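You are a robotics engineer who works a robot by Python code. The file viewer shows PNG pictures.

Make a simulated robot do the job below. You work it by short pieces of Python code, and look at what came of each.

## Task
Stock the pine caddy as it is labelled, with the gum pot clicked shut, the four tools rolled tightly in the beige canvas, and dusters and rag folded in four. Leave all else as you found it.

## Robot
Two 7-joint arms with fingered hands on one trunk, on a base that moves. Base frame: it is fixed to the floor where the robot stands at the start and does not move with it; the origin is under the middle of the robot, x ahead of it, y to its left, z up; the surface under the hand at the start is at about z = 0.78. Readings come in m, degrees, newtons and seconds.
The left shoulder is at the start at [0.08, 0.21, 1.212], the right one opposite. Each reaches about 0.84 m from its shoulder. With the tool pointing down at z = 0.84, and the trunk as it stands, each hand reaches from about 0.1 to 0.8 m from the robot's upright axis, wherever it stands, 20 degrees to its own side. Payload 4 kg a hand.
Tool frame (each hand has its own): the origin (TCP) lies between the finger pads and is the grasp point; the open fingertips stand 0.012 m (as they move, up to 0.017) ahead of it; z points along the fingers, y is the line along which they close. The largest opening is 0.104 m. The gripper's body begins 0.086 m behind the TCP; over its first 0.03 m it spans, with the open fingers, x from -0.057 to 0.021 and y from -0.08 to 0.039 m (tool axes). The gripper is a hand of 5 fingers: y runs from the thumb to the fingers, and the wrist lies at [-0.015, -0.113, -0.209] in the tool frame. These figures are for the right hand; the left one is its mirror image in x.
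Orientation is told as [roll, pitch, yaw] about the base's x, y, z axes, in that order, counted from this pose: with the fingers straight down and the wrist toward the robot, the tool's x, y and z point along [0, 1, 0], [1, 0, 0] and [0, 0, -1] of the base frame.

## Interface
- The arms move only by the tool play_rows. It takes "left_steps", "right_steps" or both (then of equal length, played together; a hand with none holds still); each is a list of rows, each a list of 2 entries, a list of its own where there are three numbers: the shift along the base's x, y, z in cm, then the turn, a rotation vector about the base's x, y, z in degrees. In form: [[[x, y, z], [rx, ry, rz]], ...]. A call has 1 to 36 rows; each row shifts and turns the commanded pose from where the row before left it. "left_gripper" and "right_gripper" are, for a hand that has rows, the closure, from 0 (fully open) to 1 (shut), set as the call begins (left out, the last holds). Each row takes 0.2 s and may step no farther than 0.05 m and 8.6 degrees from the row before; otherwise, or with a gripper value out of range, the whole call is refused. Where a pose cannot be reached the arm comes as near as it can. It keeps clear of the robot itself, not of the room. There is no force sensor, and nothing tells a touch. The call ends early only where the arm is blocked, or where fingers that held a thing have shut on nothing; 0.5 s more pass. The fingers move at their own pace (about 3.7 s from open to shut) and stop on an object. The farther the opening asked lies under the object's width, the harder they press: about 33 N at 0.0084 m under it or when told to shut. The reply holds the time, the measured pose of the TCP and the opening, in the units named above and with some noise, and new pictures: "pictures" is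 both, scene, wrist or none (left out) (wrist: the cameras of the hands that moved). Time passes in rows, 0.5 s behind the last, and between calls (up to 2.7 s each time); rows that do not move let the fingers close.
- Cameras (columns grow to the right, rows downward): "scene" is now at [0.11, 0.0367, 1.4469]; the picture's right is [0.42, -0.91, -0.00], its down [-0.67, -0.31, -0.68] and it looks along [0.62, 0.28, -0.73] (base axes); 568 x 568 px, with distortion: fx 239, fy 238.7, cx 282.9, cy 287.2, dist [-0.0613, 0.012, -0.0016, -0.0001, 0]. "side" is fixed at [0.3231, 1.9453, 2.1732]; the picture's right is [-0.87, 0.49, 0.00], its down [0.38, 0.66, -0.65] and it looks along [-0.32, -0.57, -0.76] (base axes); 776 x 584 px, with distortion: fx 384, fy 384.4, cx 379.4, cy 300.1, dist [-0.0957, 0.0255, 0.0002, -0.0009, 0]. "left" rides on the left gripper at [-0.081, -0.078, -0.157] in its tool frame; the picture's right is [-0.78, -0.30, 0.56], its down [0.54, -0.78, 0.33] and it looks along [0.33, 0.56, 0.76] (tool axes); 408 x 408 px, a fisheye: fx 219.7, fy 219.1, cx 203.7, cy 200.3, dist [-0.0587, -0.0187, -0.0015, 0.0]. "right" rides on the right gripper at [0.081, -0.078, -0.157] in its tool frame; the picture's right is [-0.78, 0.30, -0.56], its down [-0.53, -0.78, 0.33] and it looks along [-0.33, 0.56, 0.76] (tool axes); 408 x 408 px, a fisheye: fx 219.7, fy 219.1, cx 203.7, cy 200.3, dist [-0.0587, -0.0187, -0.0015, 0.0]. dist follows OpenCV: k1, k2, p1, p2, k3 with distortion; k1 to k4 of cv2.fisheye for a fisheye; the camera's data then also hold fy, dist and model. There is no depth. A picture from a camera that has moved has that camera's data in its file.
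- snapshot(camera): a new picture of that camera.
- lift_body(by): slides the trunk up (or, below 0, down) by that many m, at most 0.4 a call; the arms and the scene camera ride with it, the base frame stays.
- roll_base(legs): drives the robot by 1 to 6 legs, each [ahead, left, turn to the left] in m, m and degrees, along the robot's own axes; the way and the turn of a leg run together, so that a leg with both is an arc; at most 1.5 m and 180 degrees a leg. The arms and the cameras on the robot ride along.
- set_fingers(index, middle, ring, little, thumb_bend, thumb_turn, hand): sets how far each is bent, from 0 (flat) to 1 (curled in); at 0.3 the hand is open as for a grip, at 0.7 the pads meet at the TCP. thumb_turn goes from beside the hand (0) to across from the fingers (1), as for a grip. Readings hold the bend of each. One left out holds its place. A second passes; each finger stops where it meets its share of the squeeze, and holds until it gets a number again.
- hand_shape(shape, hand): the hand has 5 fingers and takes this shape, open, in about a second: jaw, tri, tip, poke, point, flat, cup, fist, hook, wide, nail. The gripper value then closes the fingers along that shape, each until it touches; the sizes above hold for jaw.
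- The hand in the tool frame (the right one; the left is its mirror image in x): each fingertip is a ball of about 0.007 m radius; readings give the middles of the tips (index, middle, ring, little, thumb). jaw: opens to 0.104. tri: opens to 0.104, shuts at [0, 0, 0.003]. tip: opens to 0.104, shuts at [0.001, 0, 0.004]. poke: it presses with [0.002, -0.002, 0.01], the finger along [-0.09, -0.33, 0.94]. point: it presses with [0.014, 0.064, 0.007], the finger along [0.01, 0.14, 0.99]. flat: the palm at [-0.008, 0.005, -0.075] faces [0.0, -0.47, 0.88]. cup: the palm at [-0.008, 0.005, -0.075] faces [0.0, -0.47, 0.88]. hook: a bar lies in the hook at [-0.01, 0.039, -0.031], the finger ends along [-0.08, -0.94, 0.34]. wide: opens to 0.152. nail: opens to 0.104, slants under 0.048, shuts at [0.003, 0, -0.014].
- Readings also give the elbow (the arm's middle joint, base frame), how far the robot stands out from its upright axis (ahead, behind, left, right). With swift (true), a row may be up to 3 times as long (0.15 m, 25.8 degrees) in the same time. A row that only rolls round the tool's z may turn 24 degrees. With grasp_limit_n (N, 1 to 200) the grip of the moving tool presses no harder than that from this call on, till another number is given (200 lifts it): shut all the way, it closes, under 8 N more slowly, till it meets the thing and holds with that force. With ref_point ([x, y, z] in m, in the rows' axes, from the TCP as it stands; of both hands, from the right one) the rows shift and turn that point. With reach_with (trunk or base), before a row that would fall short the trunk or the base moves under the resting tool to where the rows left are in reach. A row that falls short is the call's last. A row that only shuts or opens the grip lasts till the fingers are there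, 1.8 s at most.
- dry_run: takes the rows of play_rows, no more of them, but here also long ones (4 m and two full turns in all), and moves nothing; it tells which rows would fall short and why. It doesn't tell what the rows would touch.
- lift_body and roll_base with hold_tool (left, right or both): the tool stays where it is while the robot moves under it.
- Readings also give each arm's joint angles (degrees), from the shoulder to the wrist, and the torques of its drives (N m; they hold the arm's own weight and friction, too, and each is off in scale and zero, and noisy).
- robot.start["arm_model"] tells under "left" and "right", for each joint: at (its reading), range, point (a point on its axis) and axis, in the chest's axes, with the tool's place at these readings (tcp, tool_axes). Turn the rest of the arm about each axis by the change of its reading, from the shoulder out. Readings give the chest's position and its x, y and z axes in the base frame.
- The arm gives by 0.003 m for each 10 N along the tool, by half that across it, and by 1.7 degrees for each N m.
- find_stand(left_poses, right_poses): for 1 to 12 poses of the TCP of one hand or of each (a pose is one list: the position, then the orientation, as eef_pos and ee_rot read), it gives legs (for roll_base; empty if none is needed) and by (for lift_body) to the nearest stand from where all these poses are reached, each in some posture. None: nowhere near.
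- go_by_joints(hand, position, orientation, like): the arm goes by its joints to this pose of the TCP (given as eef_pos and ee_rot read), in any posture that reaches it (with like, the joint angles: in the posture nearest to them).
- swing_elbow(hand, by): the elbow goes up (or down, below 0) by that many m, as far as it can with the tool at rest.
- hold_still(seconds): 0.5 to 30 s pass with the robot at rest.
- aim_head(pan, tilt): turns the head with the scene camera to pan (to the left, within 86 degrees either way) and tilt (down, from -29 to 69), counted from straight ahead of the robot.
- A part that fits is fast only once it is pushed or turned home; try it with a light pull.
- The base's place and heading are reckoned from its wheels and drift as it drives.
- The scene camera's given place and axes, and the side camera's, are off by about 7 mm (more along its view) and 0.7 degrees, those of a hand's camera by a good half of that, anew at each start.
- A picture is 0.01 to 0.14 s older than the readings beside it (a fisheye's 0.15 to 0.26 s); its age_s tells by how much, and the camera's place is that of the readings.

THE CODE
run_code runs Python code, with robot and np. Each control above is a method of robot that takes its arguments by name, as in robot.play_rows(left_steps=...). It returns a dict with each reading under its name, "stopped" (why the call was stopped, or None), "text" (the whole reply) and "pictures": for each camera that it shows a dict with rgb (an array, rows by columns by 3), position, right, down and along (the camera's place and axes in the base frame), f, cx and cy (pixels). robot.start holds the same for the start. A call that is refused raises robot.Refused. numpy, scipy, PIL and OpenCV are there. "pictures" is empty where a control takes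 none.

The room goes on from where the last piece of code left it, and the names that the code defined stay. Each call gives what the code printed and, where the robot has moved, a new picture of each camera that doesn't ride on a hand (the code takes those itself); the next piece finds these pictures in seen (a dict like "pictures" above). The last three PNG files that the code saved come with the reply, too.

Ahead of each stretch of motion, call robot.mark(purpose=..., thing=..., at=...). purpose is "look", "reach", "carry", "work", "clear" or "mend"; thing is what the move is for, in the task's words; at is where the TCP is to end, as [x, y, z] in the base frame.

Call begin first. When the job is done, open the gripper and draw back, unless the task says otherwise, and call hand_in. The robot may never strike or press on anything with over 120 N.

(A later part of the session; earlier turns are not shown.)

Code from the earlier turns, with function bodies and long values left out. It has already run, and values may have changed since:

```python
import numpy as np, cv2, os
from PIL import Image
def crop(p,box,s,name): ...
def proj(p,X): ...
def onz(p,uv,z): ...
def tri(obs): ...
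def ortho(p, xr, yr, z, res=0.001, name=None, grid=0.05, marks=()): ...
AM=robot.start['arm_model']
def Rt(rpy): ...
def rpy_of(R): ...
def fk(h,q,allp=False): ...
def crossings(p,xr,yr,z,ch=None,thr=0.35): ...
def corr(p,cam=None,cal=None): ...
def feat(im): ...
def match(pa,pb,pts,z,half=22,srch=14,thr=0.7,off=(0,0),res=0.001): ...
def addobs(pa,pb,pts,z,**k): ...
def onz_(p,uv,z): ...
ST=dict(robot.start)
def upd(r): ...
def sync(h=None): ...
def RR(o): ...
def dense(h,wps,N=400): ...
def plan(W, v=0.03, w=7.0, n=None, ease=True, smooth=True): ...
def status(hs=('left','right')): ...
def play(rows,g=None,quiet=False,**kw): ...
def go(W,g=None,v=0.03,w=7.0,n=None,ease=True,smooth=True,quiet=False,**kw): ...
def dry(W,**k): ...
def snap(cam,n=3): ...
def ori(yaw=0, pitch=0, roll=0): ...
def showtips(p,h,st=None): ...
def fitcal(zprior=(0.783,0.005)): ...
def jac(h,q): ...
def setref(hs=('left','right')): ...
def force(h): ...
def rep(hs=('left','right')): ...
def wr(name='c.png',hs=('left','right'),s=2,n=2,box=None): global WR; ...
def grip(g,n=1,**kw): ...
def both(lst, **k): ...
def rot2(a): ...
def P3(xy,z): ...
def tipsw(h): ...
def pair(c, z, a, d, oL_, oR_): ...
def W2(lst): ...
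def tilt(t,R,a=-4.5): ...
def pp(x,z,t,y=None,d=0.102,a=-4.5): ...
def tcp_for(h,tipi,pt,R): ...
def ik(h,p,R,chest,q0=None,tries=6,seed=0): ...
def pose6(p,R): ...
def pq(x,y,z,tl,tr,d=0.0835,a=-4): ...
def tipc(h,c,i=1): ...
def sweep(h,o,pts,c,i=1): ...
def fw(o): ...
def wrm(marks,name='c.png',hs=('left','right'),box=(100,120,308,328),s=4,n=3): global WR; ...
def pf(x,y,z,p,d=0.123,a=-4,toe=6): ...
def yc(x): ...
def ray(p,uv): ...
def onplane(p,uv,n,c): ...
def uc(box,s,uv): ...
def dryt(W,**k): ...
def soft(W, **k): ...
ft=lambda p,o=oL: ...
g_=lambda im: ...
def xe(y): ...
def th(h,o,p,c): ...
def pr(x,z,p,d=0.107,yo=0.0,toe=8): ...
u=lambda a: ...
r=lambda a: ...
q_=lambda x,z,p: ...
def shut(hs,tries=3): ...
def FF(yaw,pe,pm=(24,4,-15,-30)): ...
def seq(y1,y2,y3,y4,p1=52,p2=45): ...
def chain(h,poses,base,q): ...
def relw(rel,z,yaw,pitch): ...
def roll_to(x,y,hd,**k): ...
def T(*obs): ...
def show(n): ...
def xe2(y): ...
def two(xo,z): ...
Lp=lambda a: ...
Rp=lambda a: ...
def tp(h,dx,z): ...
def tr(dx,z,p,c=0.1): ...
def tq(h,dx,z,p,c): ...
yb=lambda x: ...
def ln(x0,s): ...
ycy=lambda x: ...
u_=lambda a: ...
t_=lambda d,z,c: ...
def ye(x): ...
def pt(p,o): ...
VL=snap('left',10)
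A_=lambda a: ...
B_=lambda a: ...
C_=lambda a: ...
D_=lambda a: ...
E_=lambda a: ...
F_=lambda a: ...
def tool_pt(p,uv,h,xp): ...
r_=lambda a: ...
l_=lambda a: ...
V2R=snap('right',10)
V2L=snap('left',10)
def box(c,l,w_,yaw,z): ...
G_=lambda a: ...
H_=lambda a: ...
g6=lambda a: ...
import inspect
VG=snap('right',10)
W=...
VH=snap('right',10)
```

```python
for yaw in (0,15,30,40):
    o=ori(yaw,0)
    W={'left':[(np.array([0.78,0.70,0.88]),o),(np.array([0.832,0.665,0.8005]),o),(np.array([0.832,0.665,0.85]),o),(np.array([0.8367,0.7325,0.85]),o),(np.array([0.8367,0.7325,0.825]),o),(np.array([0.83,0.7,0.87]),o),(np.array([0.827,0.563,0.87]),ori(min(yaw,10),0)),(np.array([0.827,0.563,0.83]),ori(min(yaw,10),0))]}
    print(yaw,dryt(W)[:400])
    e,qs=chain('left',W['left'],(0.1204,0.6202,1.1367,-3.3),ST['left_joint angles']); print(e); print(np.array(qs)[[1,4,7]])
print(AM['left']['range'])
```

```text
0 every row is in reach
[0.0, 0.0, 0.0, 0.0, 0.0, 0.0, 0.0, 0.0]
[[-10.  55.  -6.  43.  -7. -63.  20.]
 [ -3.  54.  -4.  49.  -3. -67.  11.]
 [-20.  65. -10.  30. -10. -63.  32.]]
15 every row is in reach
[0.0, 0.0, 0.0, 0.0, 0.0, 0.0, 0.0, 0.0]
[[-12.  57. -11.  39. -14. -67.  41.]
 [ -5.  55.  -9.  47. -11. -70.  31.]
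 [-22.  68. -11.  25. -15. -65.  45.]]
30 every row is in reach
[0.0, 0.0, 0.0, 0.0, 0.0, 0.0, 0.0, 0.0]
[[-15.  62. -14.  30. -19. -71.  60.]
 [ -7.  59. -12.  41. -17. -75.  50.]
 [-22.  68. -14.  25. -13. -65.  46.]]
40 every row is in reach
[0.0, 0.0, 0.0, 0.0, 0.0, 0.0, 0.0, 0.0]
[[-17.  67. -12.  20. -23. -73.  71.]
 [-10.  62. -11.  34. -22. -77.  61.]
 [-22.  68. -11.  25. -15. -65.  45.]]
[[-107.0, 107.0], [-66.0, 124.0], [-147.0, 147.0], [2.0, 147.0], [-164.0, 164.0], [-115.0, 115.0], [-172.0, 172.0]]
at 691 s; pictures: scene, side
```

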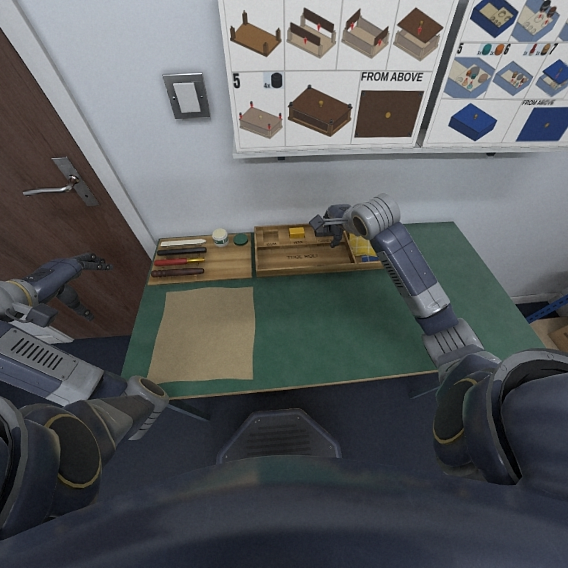

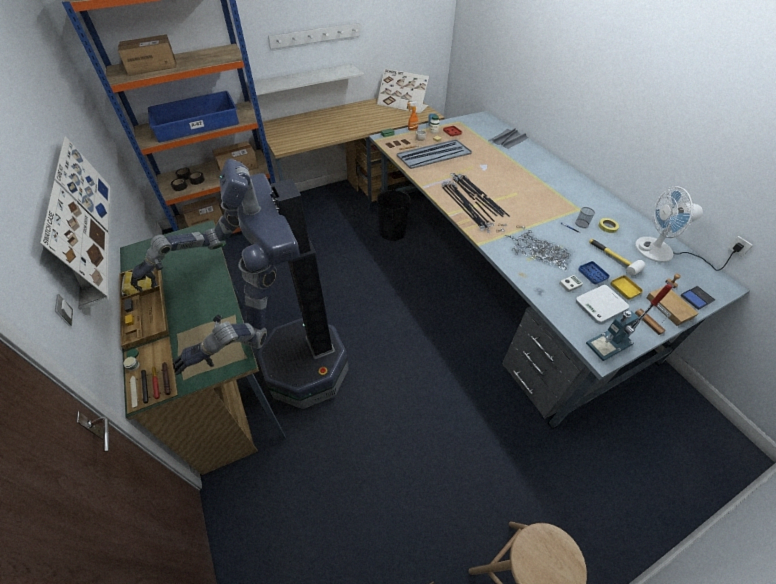

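```python
oG=ori(15,0)
W={'left':[(np.array([0.71,0.78,0.895]),ori(4,6)),(np.array([0.815,0.664,0.842]),oG)],
   'right':[(np.array([0.63,0.34,0.91]),ori(0,12)),(np.array([0.57,0.28,0.92]),ori(0,14))]}
d=dryt(W); print(d)
if d.startswith('every'):
    robot.mark(purpose="reach",thing="gum pot lid",at=[0.832,0.665,0.801])
    upd(robot.hand_shape(shape='tip',hand='left'))
    print(np.array(ST['left_fingertips']))
    go(W,g={'left':0.41},v=0.035,grasp_limit_n=12)
    print(np.array(ST['left_fingertips']),ST['left_finger_gap'])
    L1=snap('left',10)
    crop(L1,(0,0,408,408),2,'a.png')
    ortho(L1,(0.77,0.89),(0.60,0.78),0.7985,res=0.00025,name='b.png',grid=0.01)
    ortho(L1,(0.77,0.89),(0.66,0.80),0.829,res=0.00025,name='c.png',grid=0.01)
```

```text
every row is in reach
[[ 0.0007  0.0577  0.0018]
 [ 0.0092 -0.0027 -0.0457]
 [ 0.025  -0.007  -0.0523]
 [ 0.0363 -0.0088 -0.0565]
 [-0.0003 -0.0597  0.003 ]]
left pos [0.815, 0.6629, 0.8425] rot [-0.1, 0.0, 14.8] gap 0.0619 err mm [ 0.  -1.1  0.5] q [-14.7, 55.8, -4.0, 50.2, -18.0, -75.4, 35.9] tq [0.06, 15.34, 0.27, 6.43, -0.34, 0.75, -0.04]
right pos [0.5697, 0.2785, 0.9198] rot [0.1, -14.1, 0.2] gap 0.0378 err mm [-0.3 -1.5 -0.2] q [76.6, 33.6, -56.8, 120.0, 38.6, -81.5, 0.5] tq [-0.48, 7.09, 2.16, 3.51, -0.01, 1.04, -0.08]
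[[ 0.      0.0378  0.0036]
 [ 0.009  -0.0034 -0.0471]
 [ 0.0247 -0.0067 -0.0559]
 [ 0.0359 -0.0085 -0.0623]
 [-0.0001 -0.0379  0.003 ]] 0.0619
at 696 s; pictures: scene, side, a.png, b.png, c.png
```

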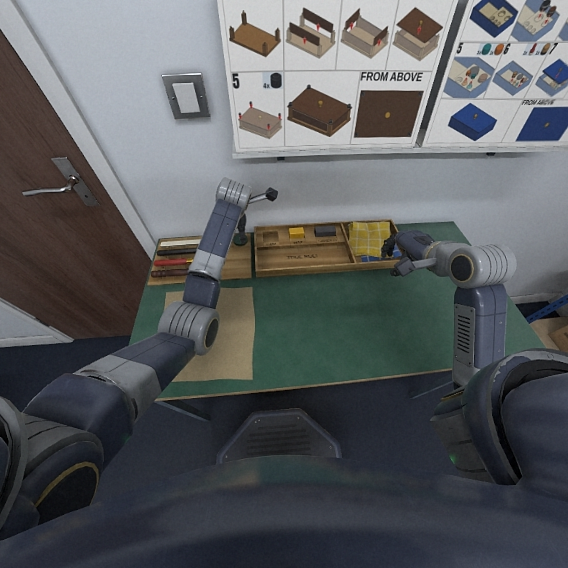

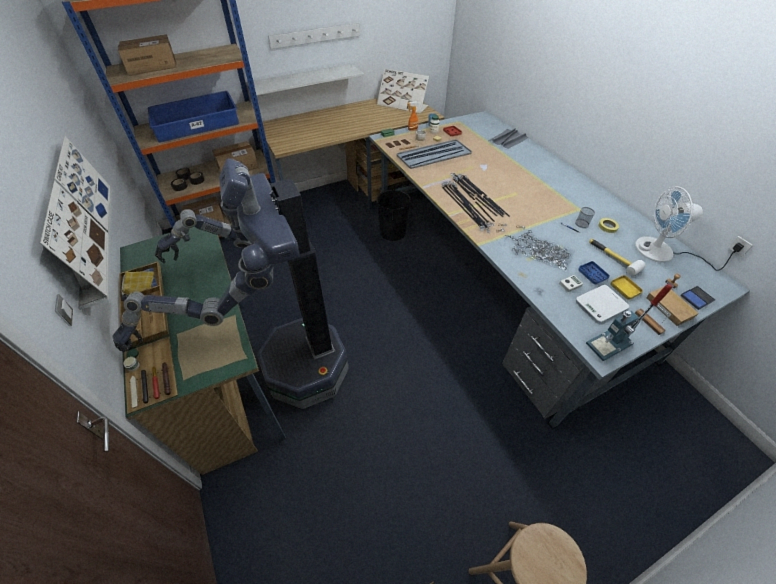

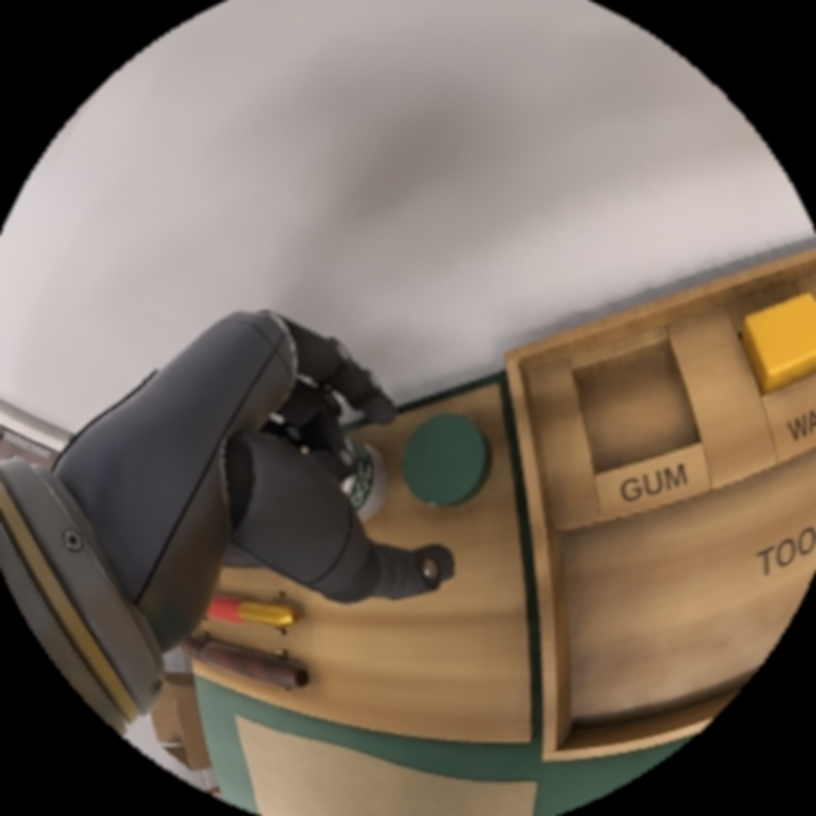

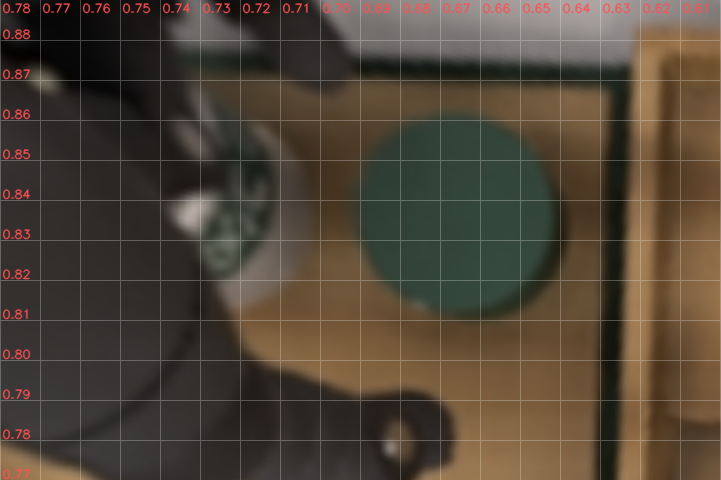

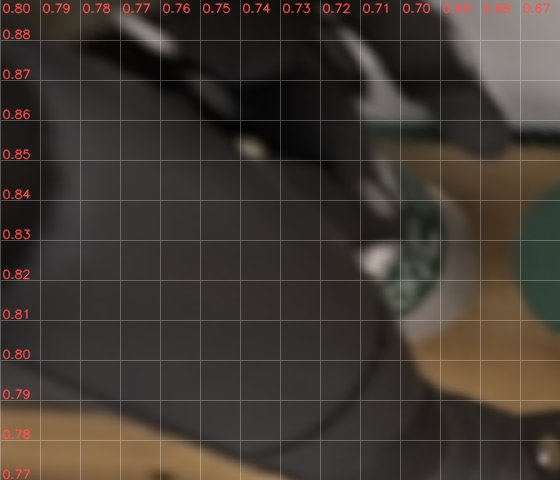

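```python
tw=np.array(tipsw('left')); print(tw)
def ring(p,c,r,n=40,axis=None):
    t=np.linspace(0,2*np.pi,n)
    return proj(p,np.array(c)+r*np.stack([np.cos(t),np.sin(t),0*t],1))
def over(p,box,s,name,balls=(),rings=(),pts=(),gam=0.7):
    im=np.asarray(p['rgb']).astype(np.uint8)[box[1]:box[3],box[0]:box[2]]
    im=cv2.resize(im,None,fx=s,fy=s,interpolation=cv2.INTER_CUBIC); im=np.ascontiguousarray((255*(im/255.)**gam).astype(np.uint8))
    T=lambda uv:((np.asarray(uv)-np.array(box[:2])+0.5)*s-0.5)
    for c,r in balls:
        d=np.array(c)-np.array(p['position']); d/=np.linalg.norm(d); a=np.cross(d,[0,0,1.]); a/=np.linalg.norm(a); b=np.cross(d,a)
        t=np.linspace(0,2*np.pi,30); uv=T(proj(p,np.array(c)+r*(np.outer(np.cos(t),a)+np.outer(np.sin(t),b))))
        cv2.polylines(im,[np.round(uv*16).astype(np.int32)],True,(255,0,255),1,cv2.LINE_AA,4)
    for c,r in rings:
        cv2.polylines(im,[np.round(T(ring(p,c,r))*16).astype(np.int32)],True,(255,255,0),1,cv2.LINE_AA,4)
    for P_ in pts:
        cv2.polylines(im,[np.round(T(proj(p,np.array(P_)))*16).astype(np.int32)],False,(0,255,255),1,cv2.LINE_AA,4)
    Image.fromarray(im).save(name)
over(L1,(160,160,290,310),6,'a.png',balls=[(tw[0],0.007),(tw[4],0.007)])
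ortho(L1,(0.77,0.89),(0.46,0.66),0.803,res=0.00025,name='b.png',grid=0.01)
ortho(VH,(0.77,0.89),(0.46,0.76),0.803,res=0.0003,name='c.png',grid=0.01)
```

```text
[[0.85154753 0.67254977 0.83890001]
 [0.80939279 0.67081236 0.88958422]
 [0.80218786 0.68516334 0.89835681]
 [0.79758374 0.69554274 0.90473725]
 [0.77838428 0.65311686 0.83950018]]
at 696 s; pictures: a.png, b.png, c.png
```

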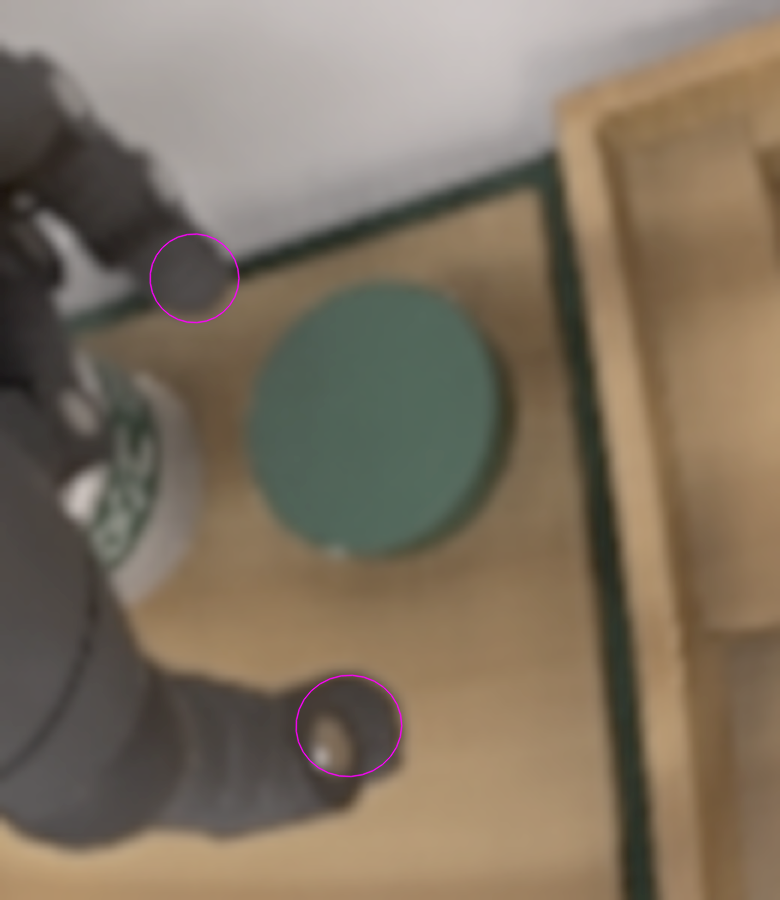

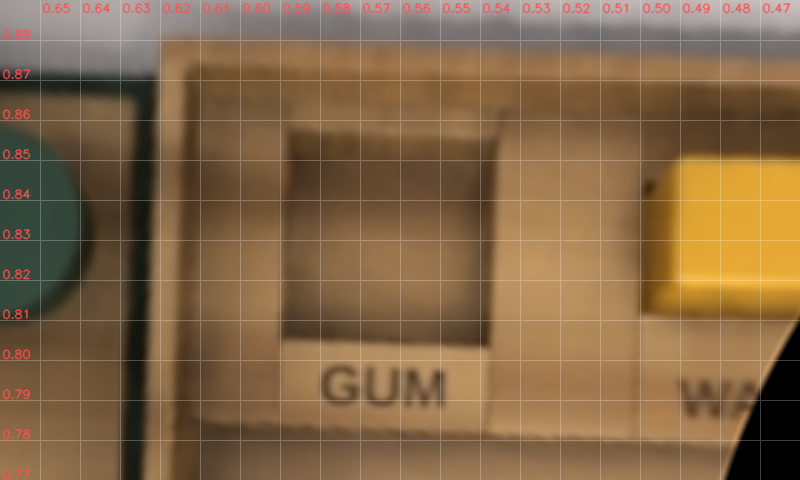

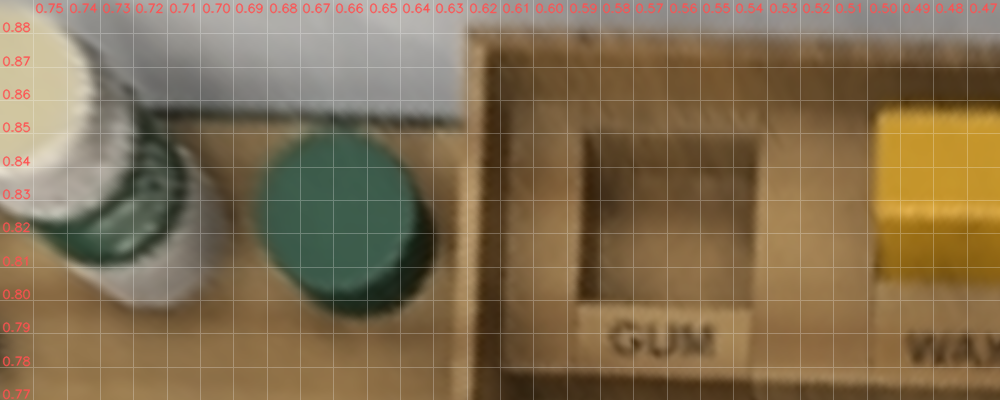

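```python
setref()
go({'left':[(np.array([0.8305,0.6665,0.826]),None),(np.array([0.8335,0.667,0.812]),None)]},v=0.008)
rep(('left',))
L2=snap('left',10); tw=np.array(tipsw('left'))
over(L2,(140,150,290,310),5,'a.png',balls=[(tw[0],0.007),(tw[4],0.007)])
ortho(L2,(0.77,0.89),(0.60,0.76),0.7985,res=0.00025,name='b.png',grid=0.01,marks=[tw[0],tw[4],ST['left_eef_pos']])
```

```text
left pos [0.8333, 0.6662, 0.8121] rot [0.0, 0.0, 14.8] gap 0.0619 err mm [-0.2 -0.8  0.1] q [-14.0, 57.5, -4.1, 41.1, -18.2, -68.1, 37.5] tq [-0.06, 15.87, 0.01, 6.62, -0.41, 0.61, -0.02]
l cmd z 0.8120 err [-0.2 -0.8  0.1] F [ 1.3 -0.2 -1.3] gap 0.0619 tipz [  3.6 -47.1 -55.9 -62.3   3. ] tipy [ 37.8  -3.4  -6.7  -8.5 -37.9]
at 698 s; pictures: scene, side, a.png, b.png
```

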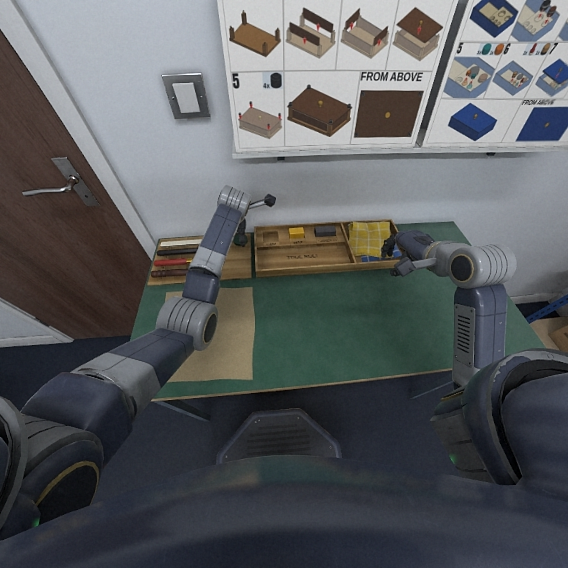

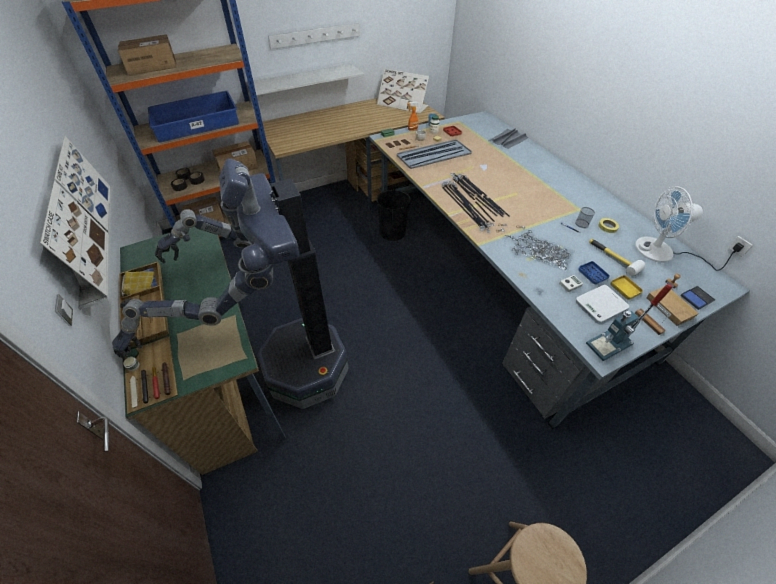

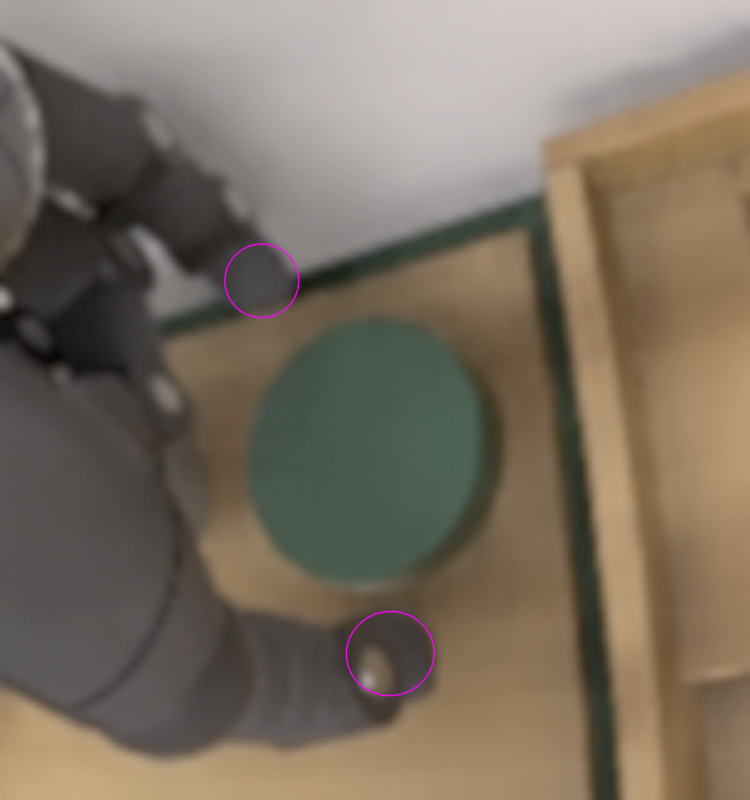

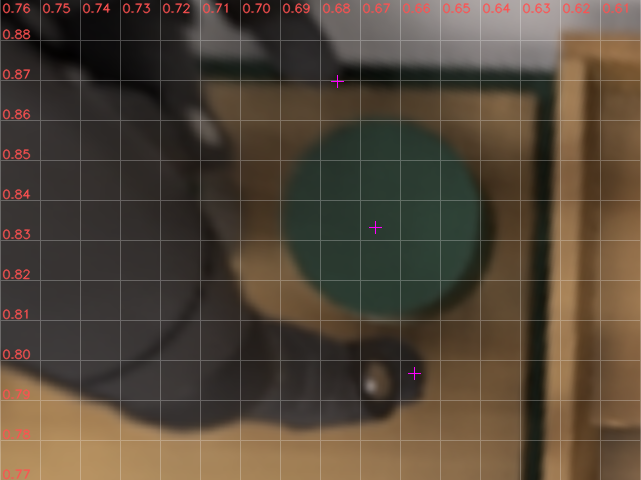

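```python
setref()
go({'left':[(np.array([0.835,0.666,0.8005]),None)]},v=0.004)
rep(('left',))
L3=snap('left',10); tw=np.array(tipsw('left'))
over(L3,(140,150,290,310),5,'a.png',balls=[(tw[0],0.007),(tw[4],0.007)])
ortho(L3,(0.77,0.89),(0.60,0.76),0.7985,res=0.00025,name='b.png',grid=0.01,marks=[tw[0],tw[4],ST['left_eef_pos']])
```

```text
left pos [0.8346, 0.6645, 0.8006] rot [-0.1, 0.0, 14.8] gap 0.0619 err mm [-0.4 -1.5  0.1] q [-14.1, 57.4, -4.2, 39.1, -18.5, -66.1, 38.5] tq [-0.16, 16.72, -0.02, 6.38, -0.42, 0.74, 0.0]
l cmd z 0.8005 err [-0.4 -1.5  0.1] F [-0.4  0.2 -0.5] gap 0.0619 tipz [  3.6 -47.1 -55.9 -62.3   3. ] tipy [ 37.8  -3.4  -6.7  -8.5 -37.9]
at 699 s; pictures: scene, side, a.png, b.png
```

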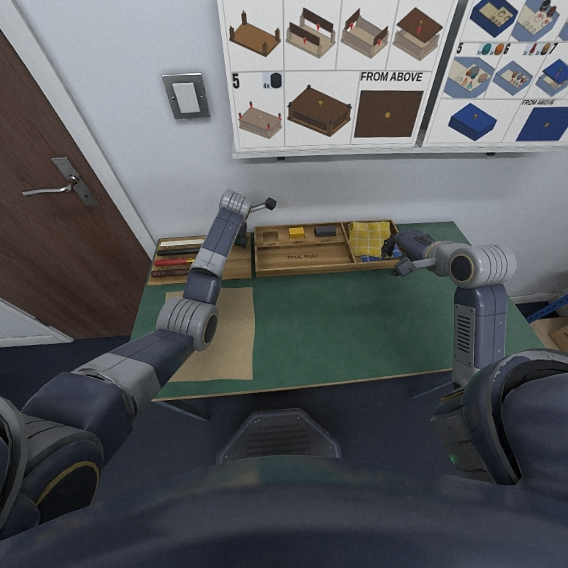

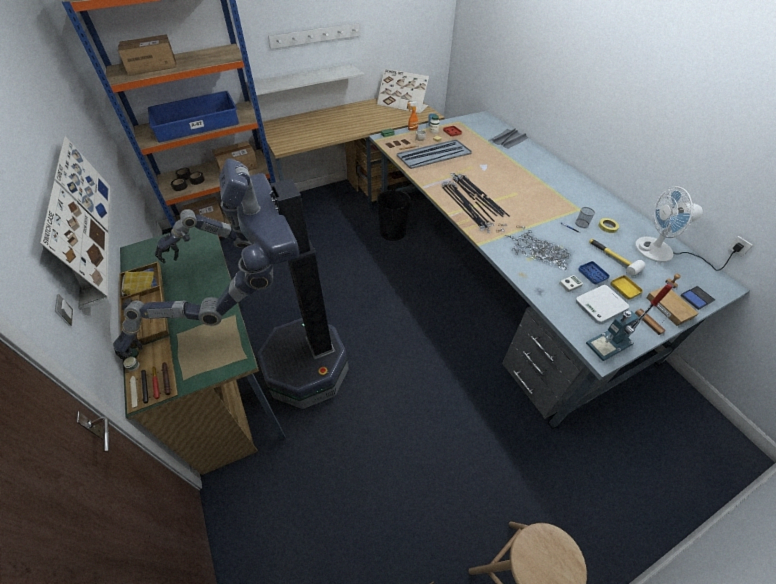

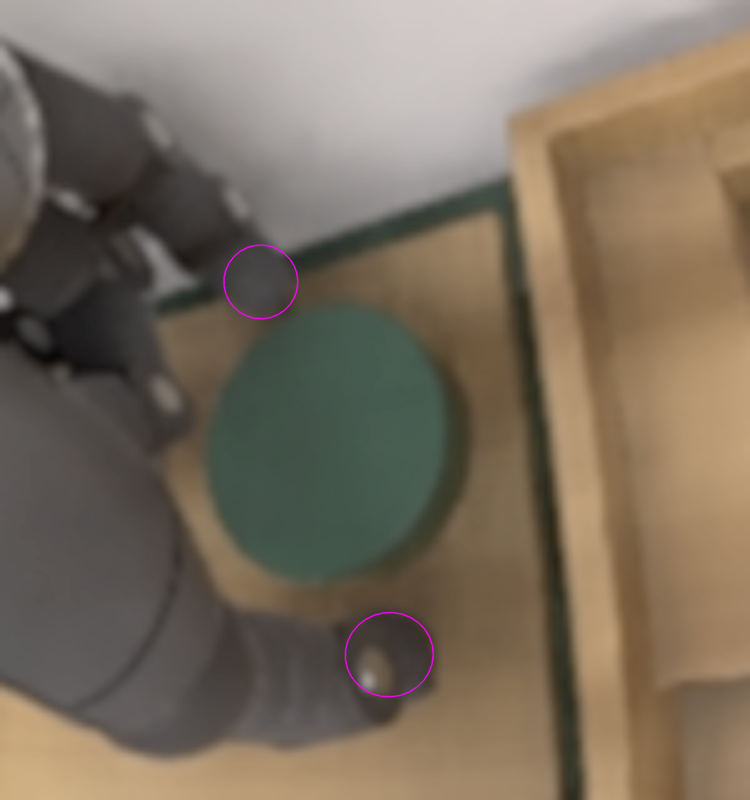

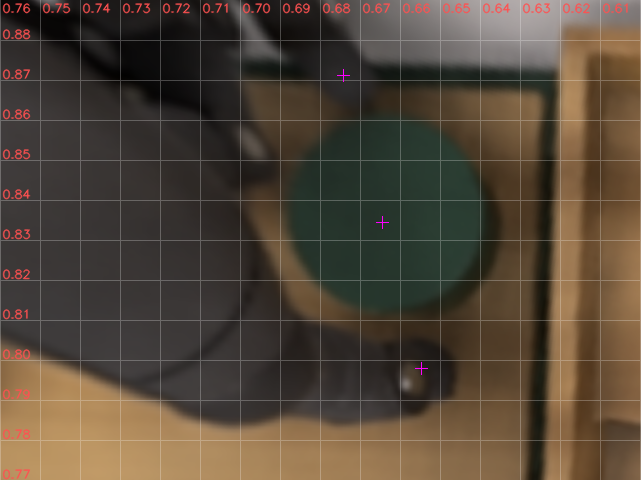

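```python
setref()
go({'left':[(np.array([0.8355,0.6652,0.7990]),None)]},v=0.004,quiet=True)
rep(('left',))
grip({'left':1.0},grasp_limit_n=12)
rep(('left',)); print(np.array(ST['left_fingertips']))
L4=snap('left',10); tw=np.array(tipsw('left'))
over(L4,(140,150,290,310),5,'a.png',balls=[(tw[0],0.007),(tw[4],0.007)])
ortho(L4,(0.77,0.89),(0.60,0.76),0.7985,res=0.00025,name='b.png',grid=0.01,marks=[tw[0],tw[4],ST['left_eef_pos']])
```

```text
l cmd z 0.7990 err [-0.6 -1.4  0.2] F [ 0.2  0.1 -0.1] gap 0.0619 tipz [  3.6 -47.1 -55.9 -62.3   3. ] tipy [ 37.8  -3.4  -6.7  -8.5 -37.9]
l cmd z 0.7990 err [-0.6 -1.5  0.6] F [ 0.2 -0.2  1. ] gap 0.0443 tipz [  3.5 -53.1 -61.6 -66.6   3.5] tipy [ 27.7  -3.9  -7.4  -6.6 -32. ]
[[-0.0001  0.0277  0.0035]
 [ 0.0087 -0.0039 -0.0531]
 [ 0.0241 -0.0074 -0.0616]
 [ 0.0368 -0.0066 -0.0666]
 [ 0.0005 -0.032   0.0035]]
at 701 s; pictures: scene, side, a.png, b.png
```

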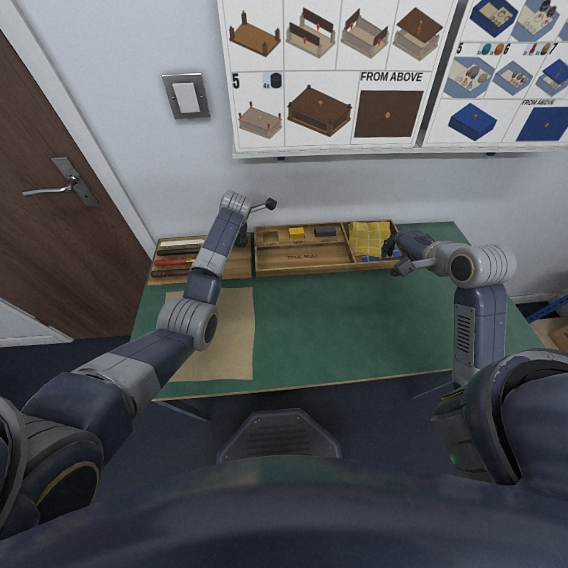

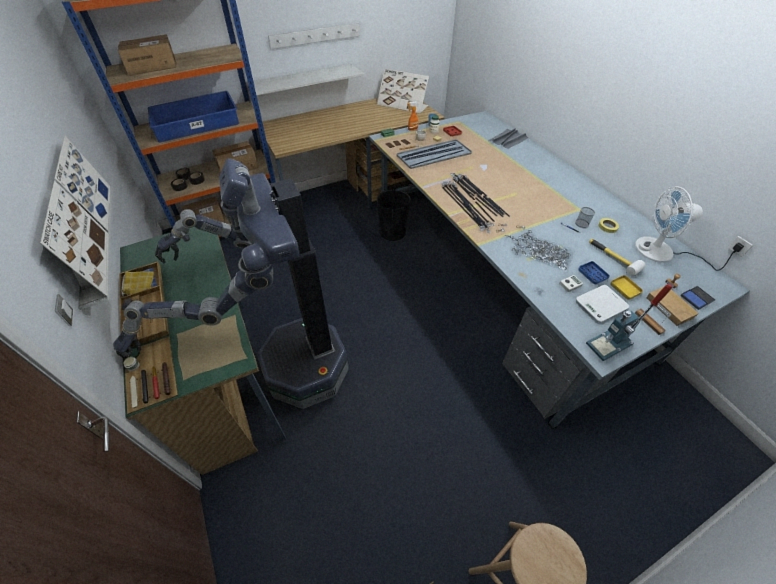

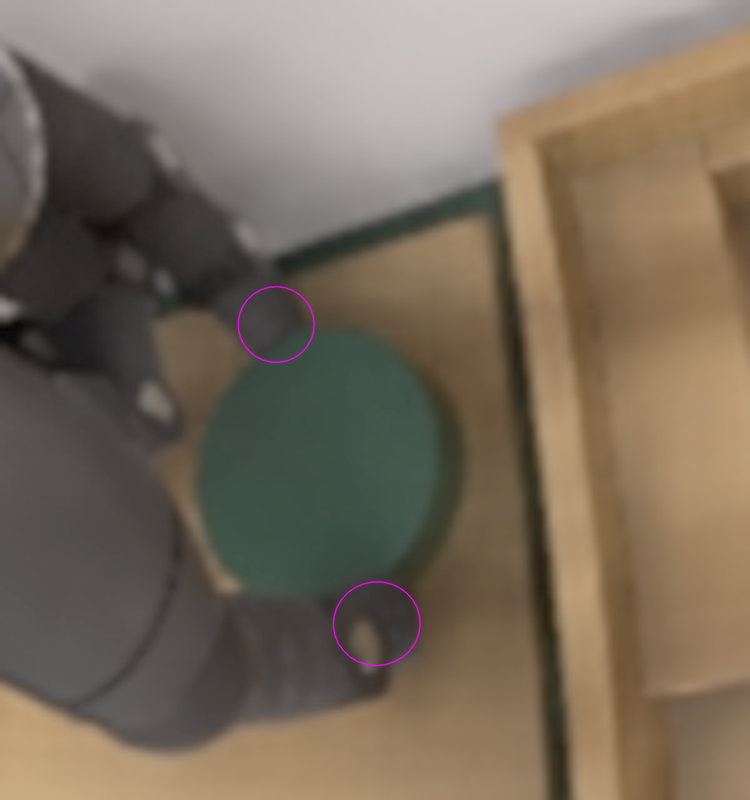

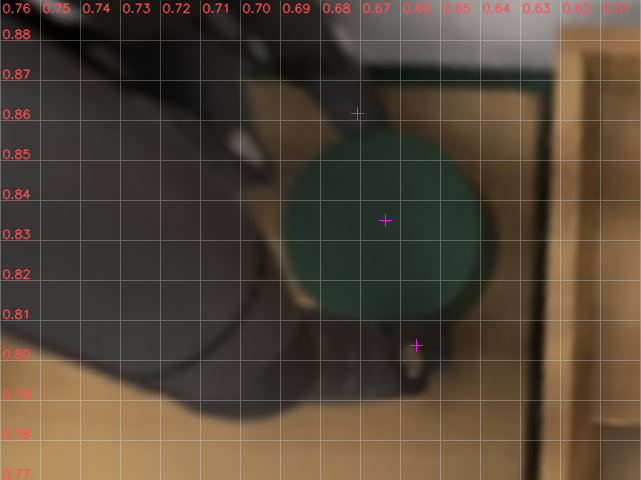

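```python
ims=[]
for p in (L1,VG,VH,V2L,V2R):
    ims.append(g_(ortho(p,(0.79,0.89),(0.62,0.78),0.789,res=0.0003,grid=0.01)))
    print(np.round(p['position'],3))
h,w=ims[0].shape[:2]
ims.append(np.zeros_like(ims[0]))
Image.fromarray(np.vstack([np.hstack(ims[0:2]),np.hstack(ims[2:4]),np.hstack(ims[4:6])])).save('a.png')
ims=[]
for p in (VH,V2L,V2R,VL):
    ims.append(g_(ortho(p,(0.79,0.89),(0.66,0.80),0.829,res=0.0003,grid=0.01)))
Image.fromarray(np.vstack([np.hstack(ims[0:2]),np.hstack(ims[2:4])])).save('b.png')
```

```text
[0.761 0.566 0.993]
[0.735 0.557 0.968]
[0.594 0.48  1.043]
[0.429 0.925 1.063]
[0.61  0.788 1.009]
at 701 s; pictures: a.png, b.png
```

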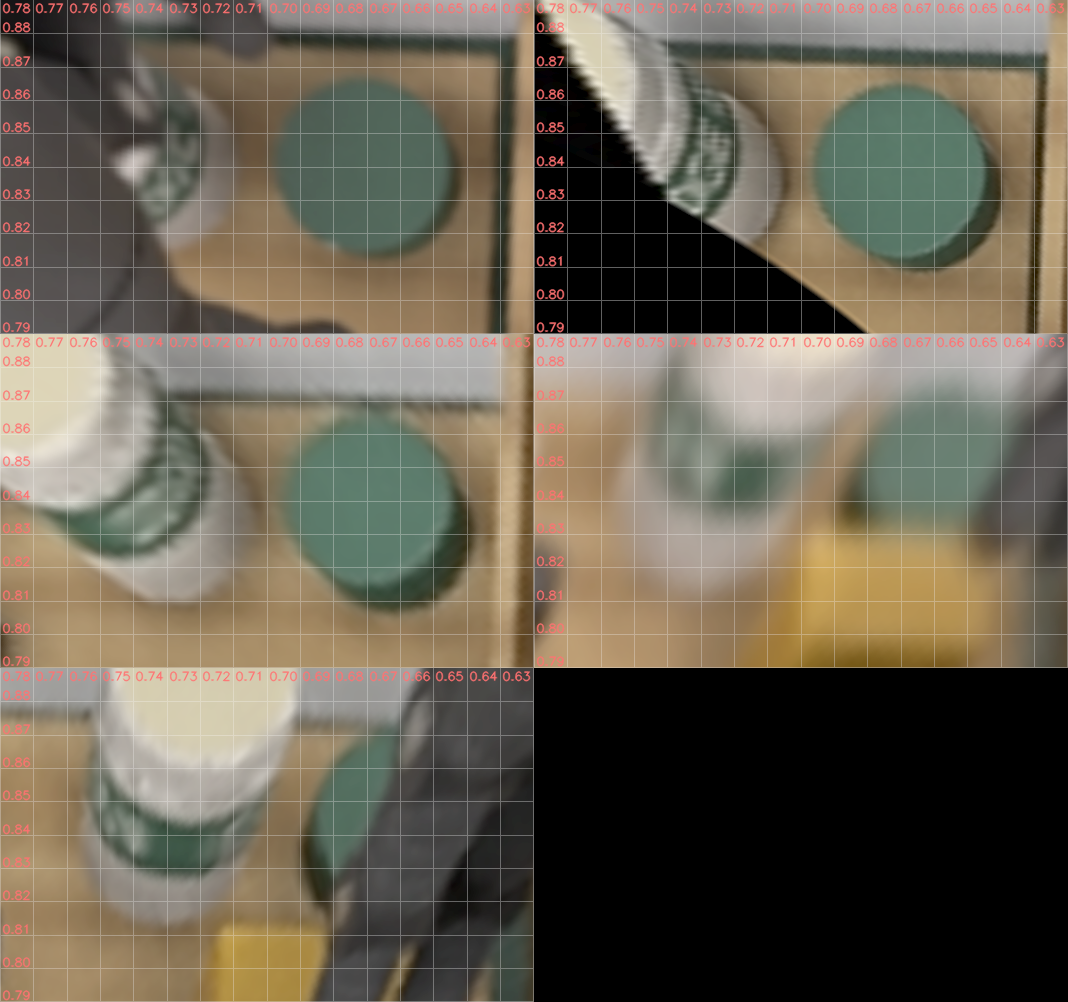

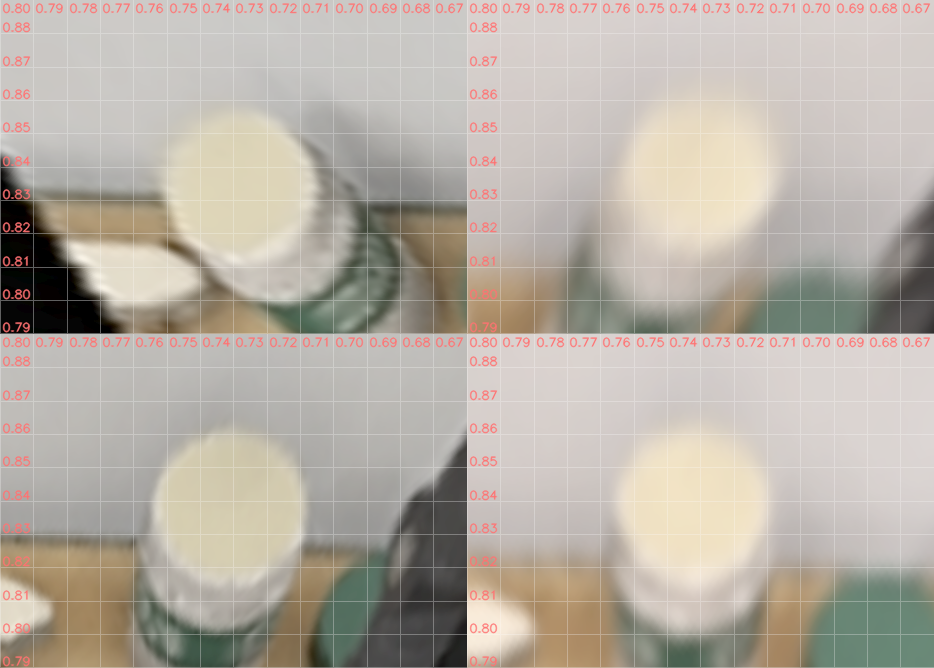

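```python
oP=ori(30,0)
W={'left':[(np.array([0.833,0.6655,0.825]),oG),(np.array([0.832,0.680,0.850]),ori(20,0)),(np.array([0.838,0.722,0.851]),oP),(np.array([0.8405,0.7295,0.845]),oP)]}
d=dryt(W); print(d)
if d.startswith('every'):
    robot.mark(purpose="carry",thing="gum pot lid",at=[0.8405,0.729,0.832])
    go(W,v=0.016,w=4)
    setref()
    L5=snap('left',10); tw=np.array(tipsw('left')); print(np.array(ST['left_fingertips'])[[0,4]])
    over(L5,(140,150,290,310),5,'a.png',balls=[(tw[0],0.007),(tw[4],0.007)])
    ims=[g_(ortho(L5,(0.79,0.89),(0.67,0.79),z,res=0.00025,grid=0.01)) for z in (ST['left_eef_pos'][2]-0.0015,ST['left_eef_pos'][2]-0.0105,0.829,0.789)]
    Image.fromarray(np.vstack([np.hstack(ims[0:2]),np.hstack(ims[2:4])])).save('b.png')
    R5=snap('right',10); crop(R5,(0,0,408,408),2,'c.png')
```

```text
every row is in reach
left pos [0.8398, 0.7287, 0.8448] rot [0.1, 0.1, 30.0] gap 0.0439 err mm [-0.7 -0.8 -0.2] q [-10.5, 60.6, -3.1, 41.7, -23.7, -76.2, 46.3] tq [0.02, 16.13, -0.2, 6.5, -0.48, 0.61, -0.05]
[[-0.0001  0.0277  0.0035]
 [ 0.0005 -0.032   0.0035]]
at 703 s; pictures: scene, side, a.png, b.png, c.png
```

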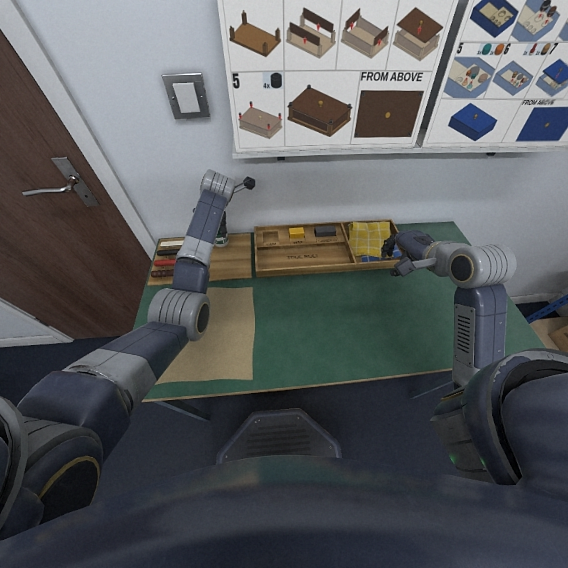

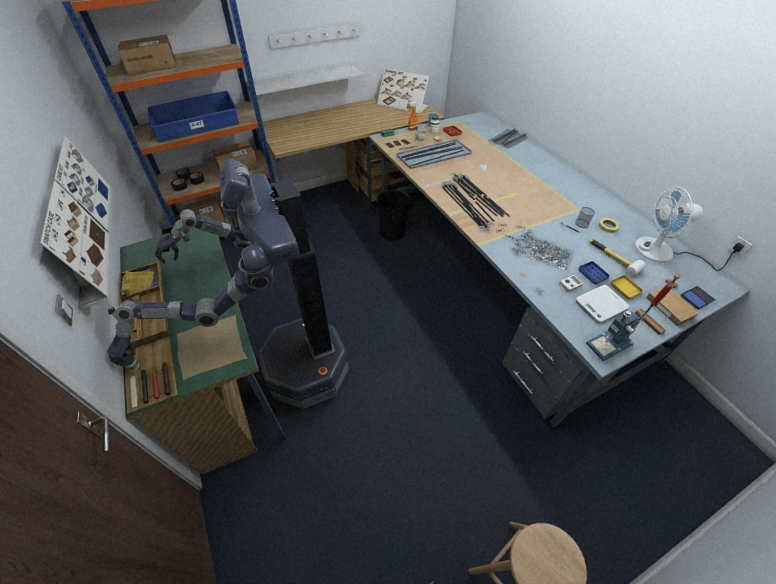

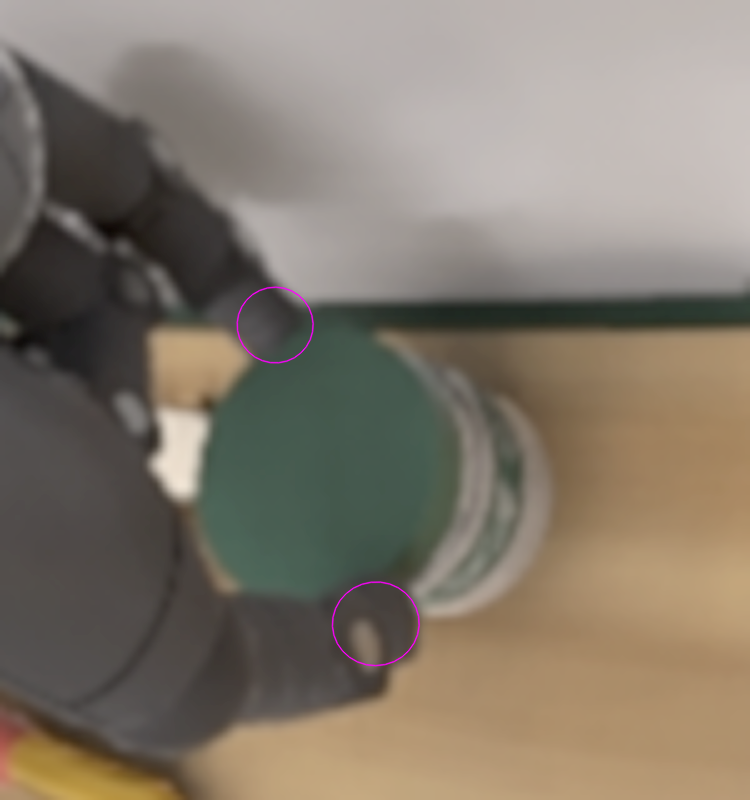

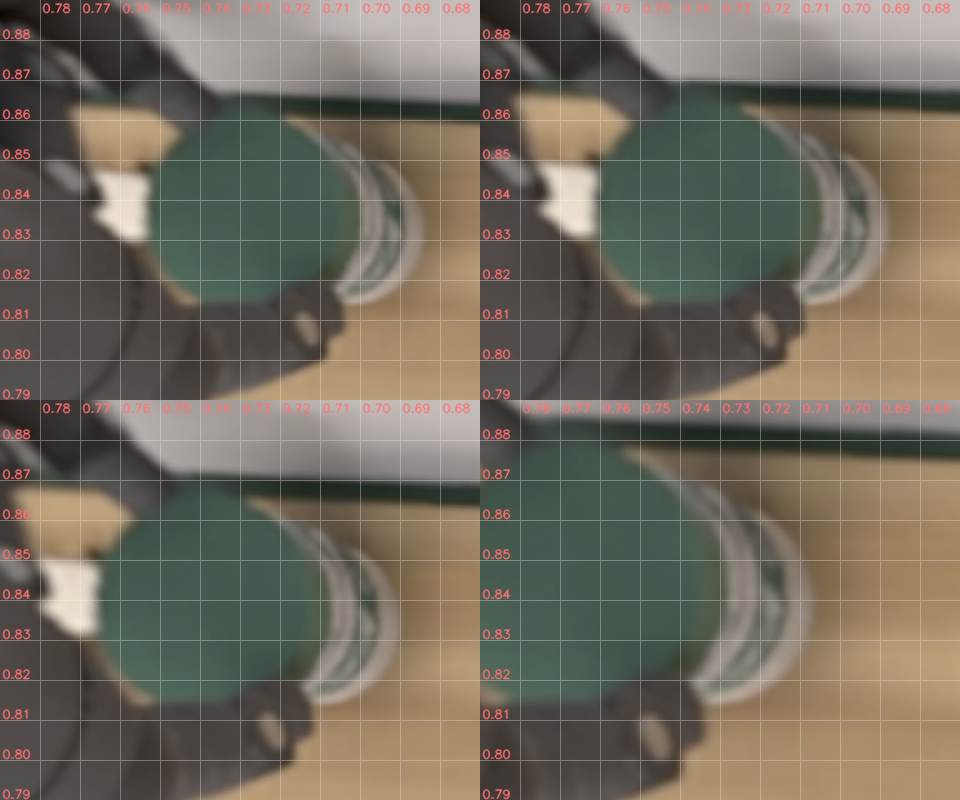

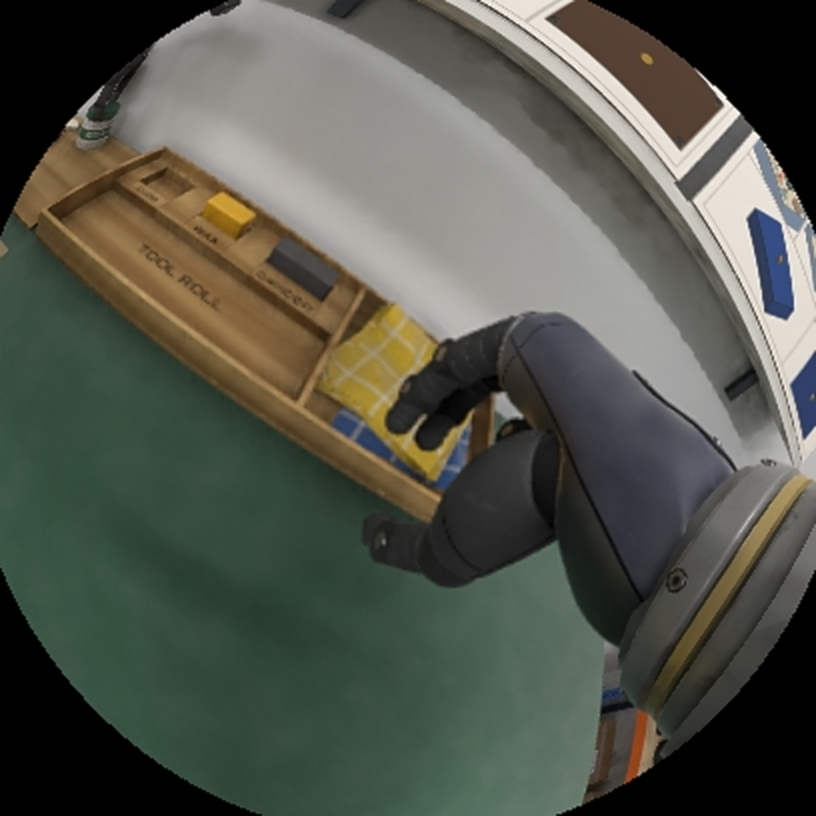

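```python
zt=ST['left_eef_pos'][2]
over(L5,(170,210,260,295),11,'a.png',rings=[((0.8383,0.7287,zt-0.0015),0.0243),((0.8383,0.7287,zt-0.0105),0.0243),((0.839,0.731,0.789),0.0238),((0.839,0.731,0.829),0.023)])
over(L5,(170,210,260,295),11,'b.png')
over(R5,(30,40,75,85),16,'c.png',rings=[])
```

```text
at 703 s; pictures: a.png, b.png, c.png
```

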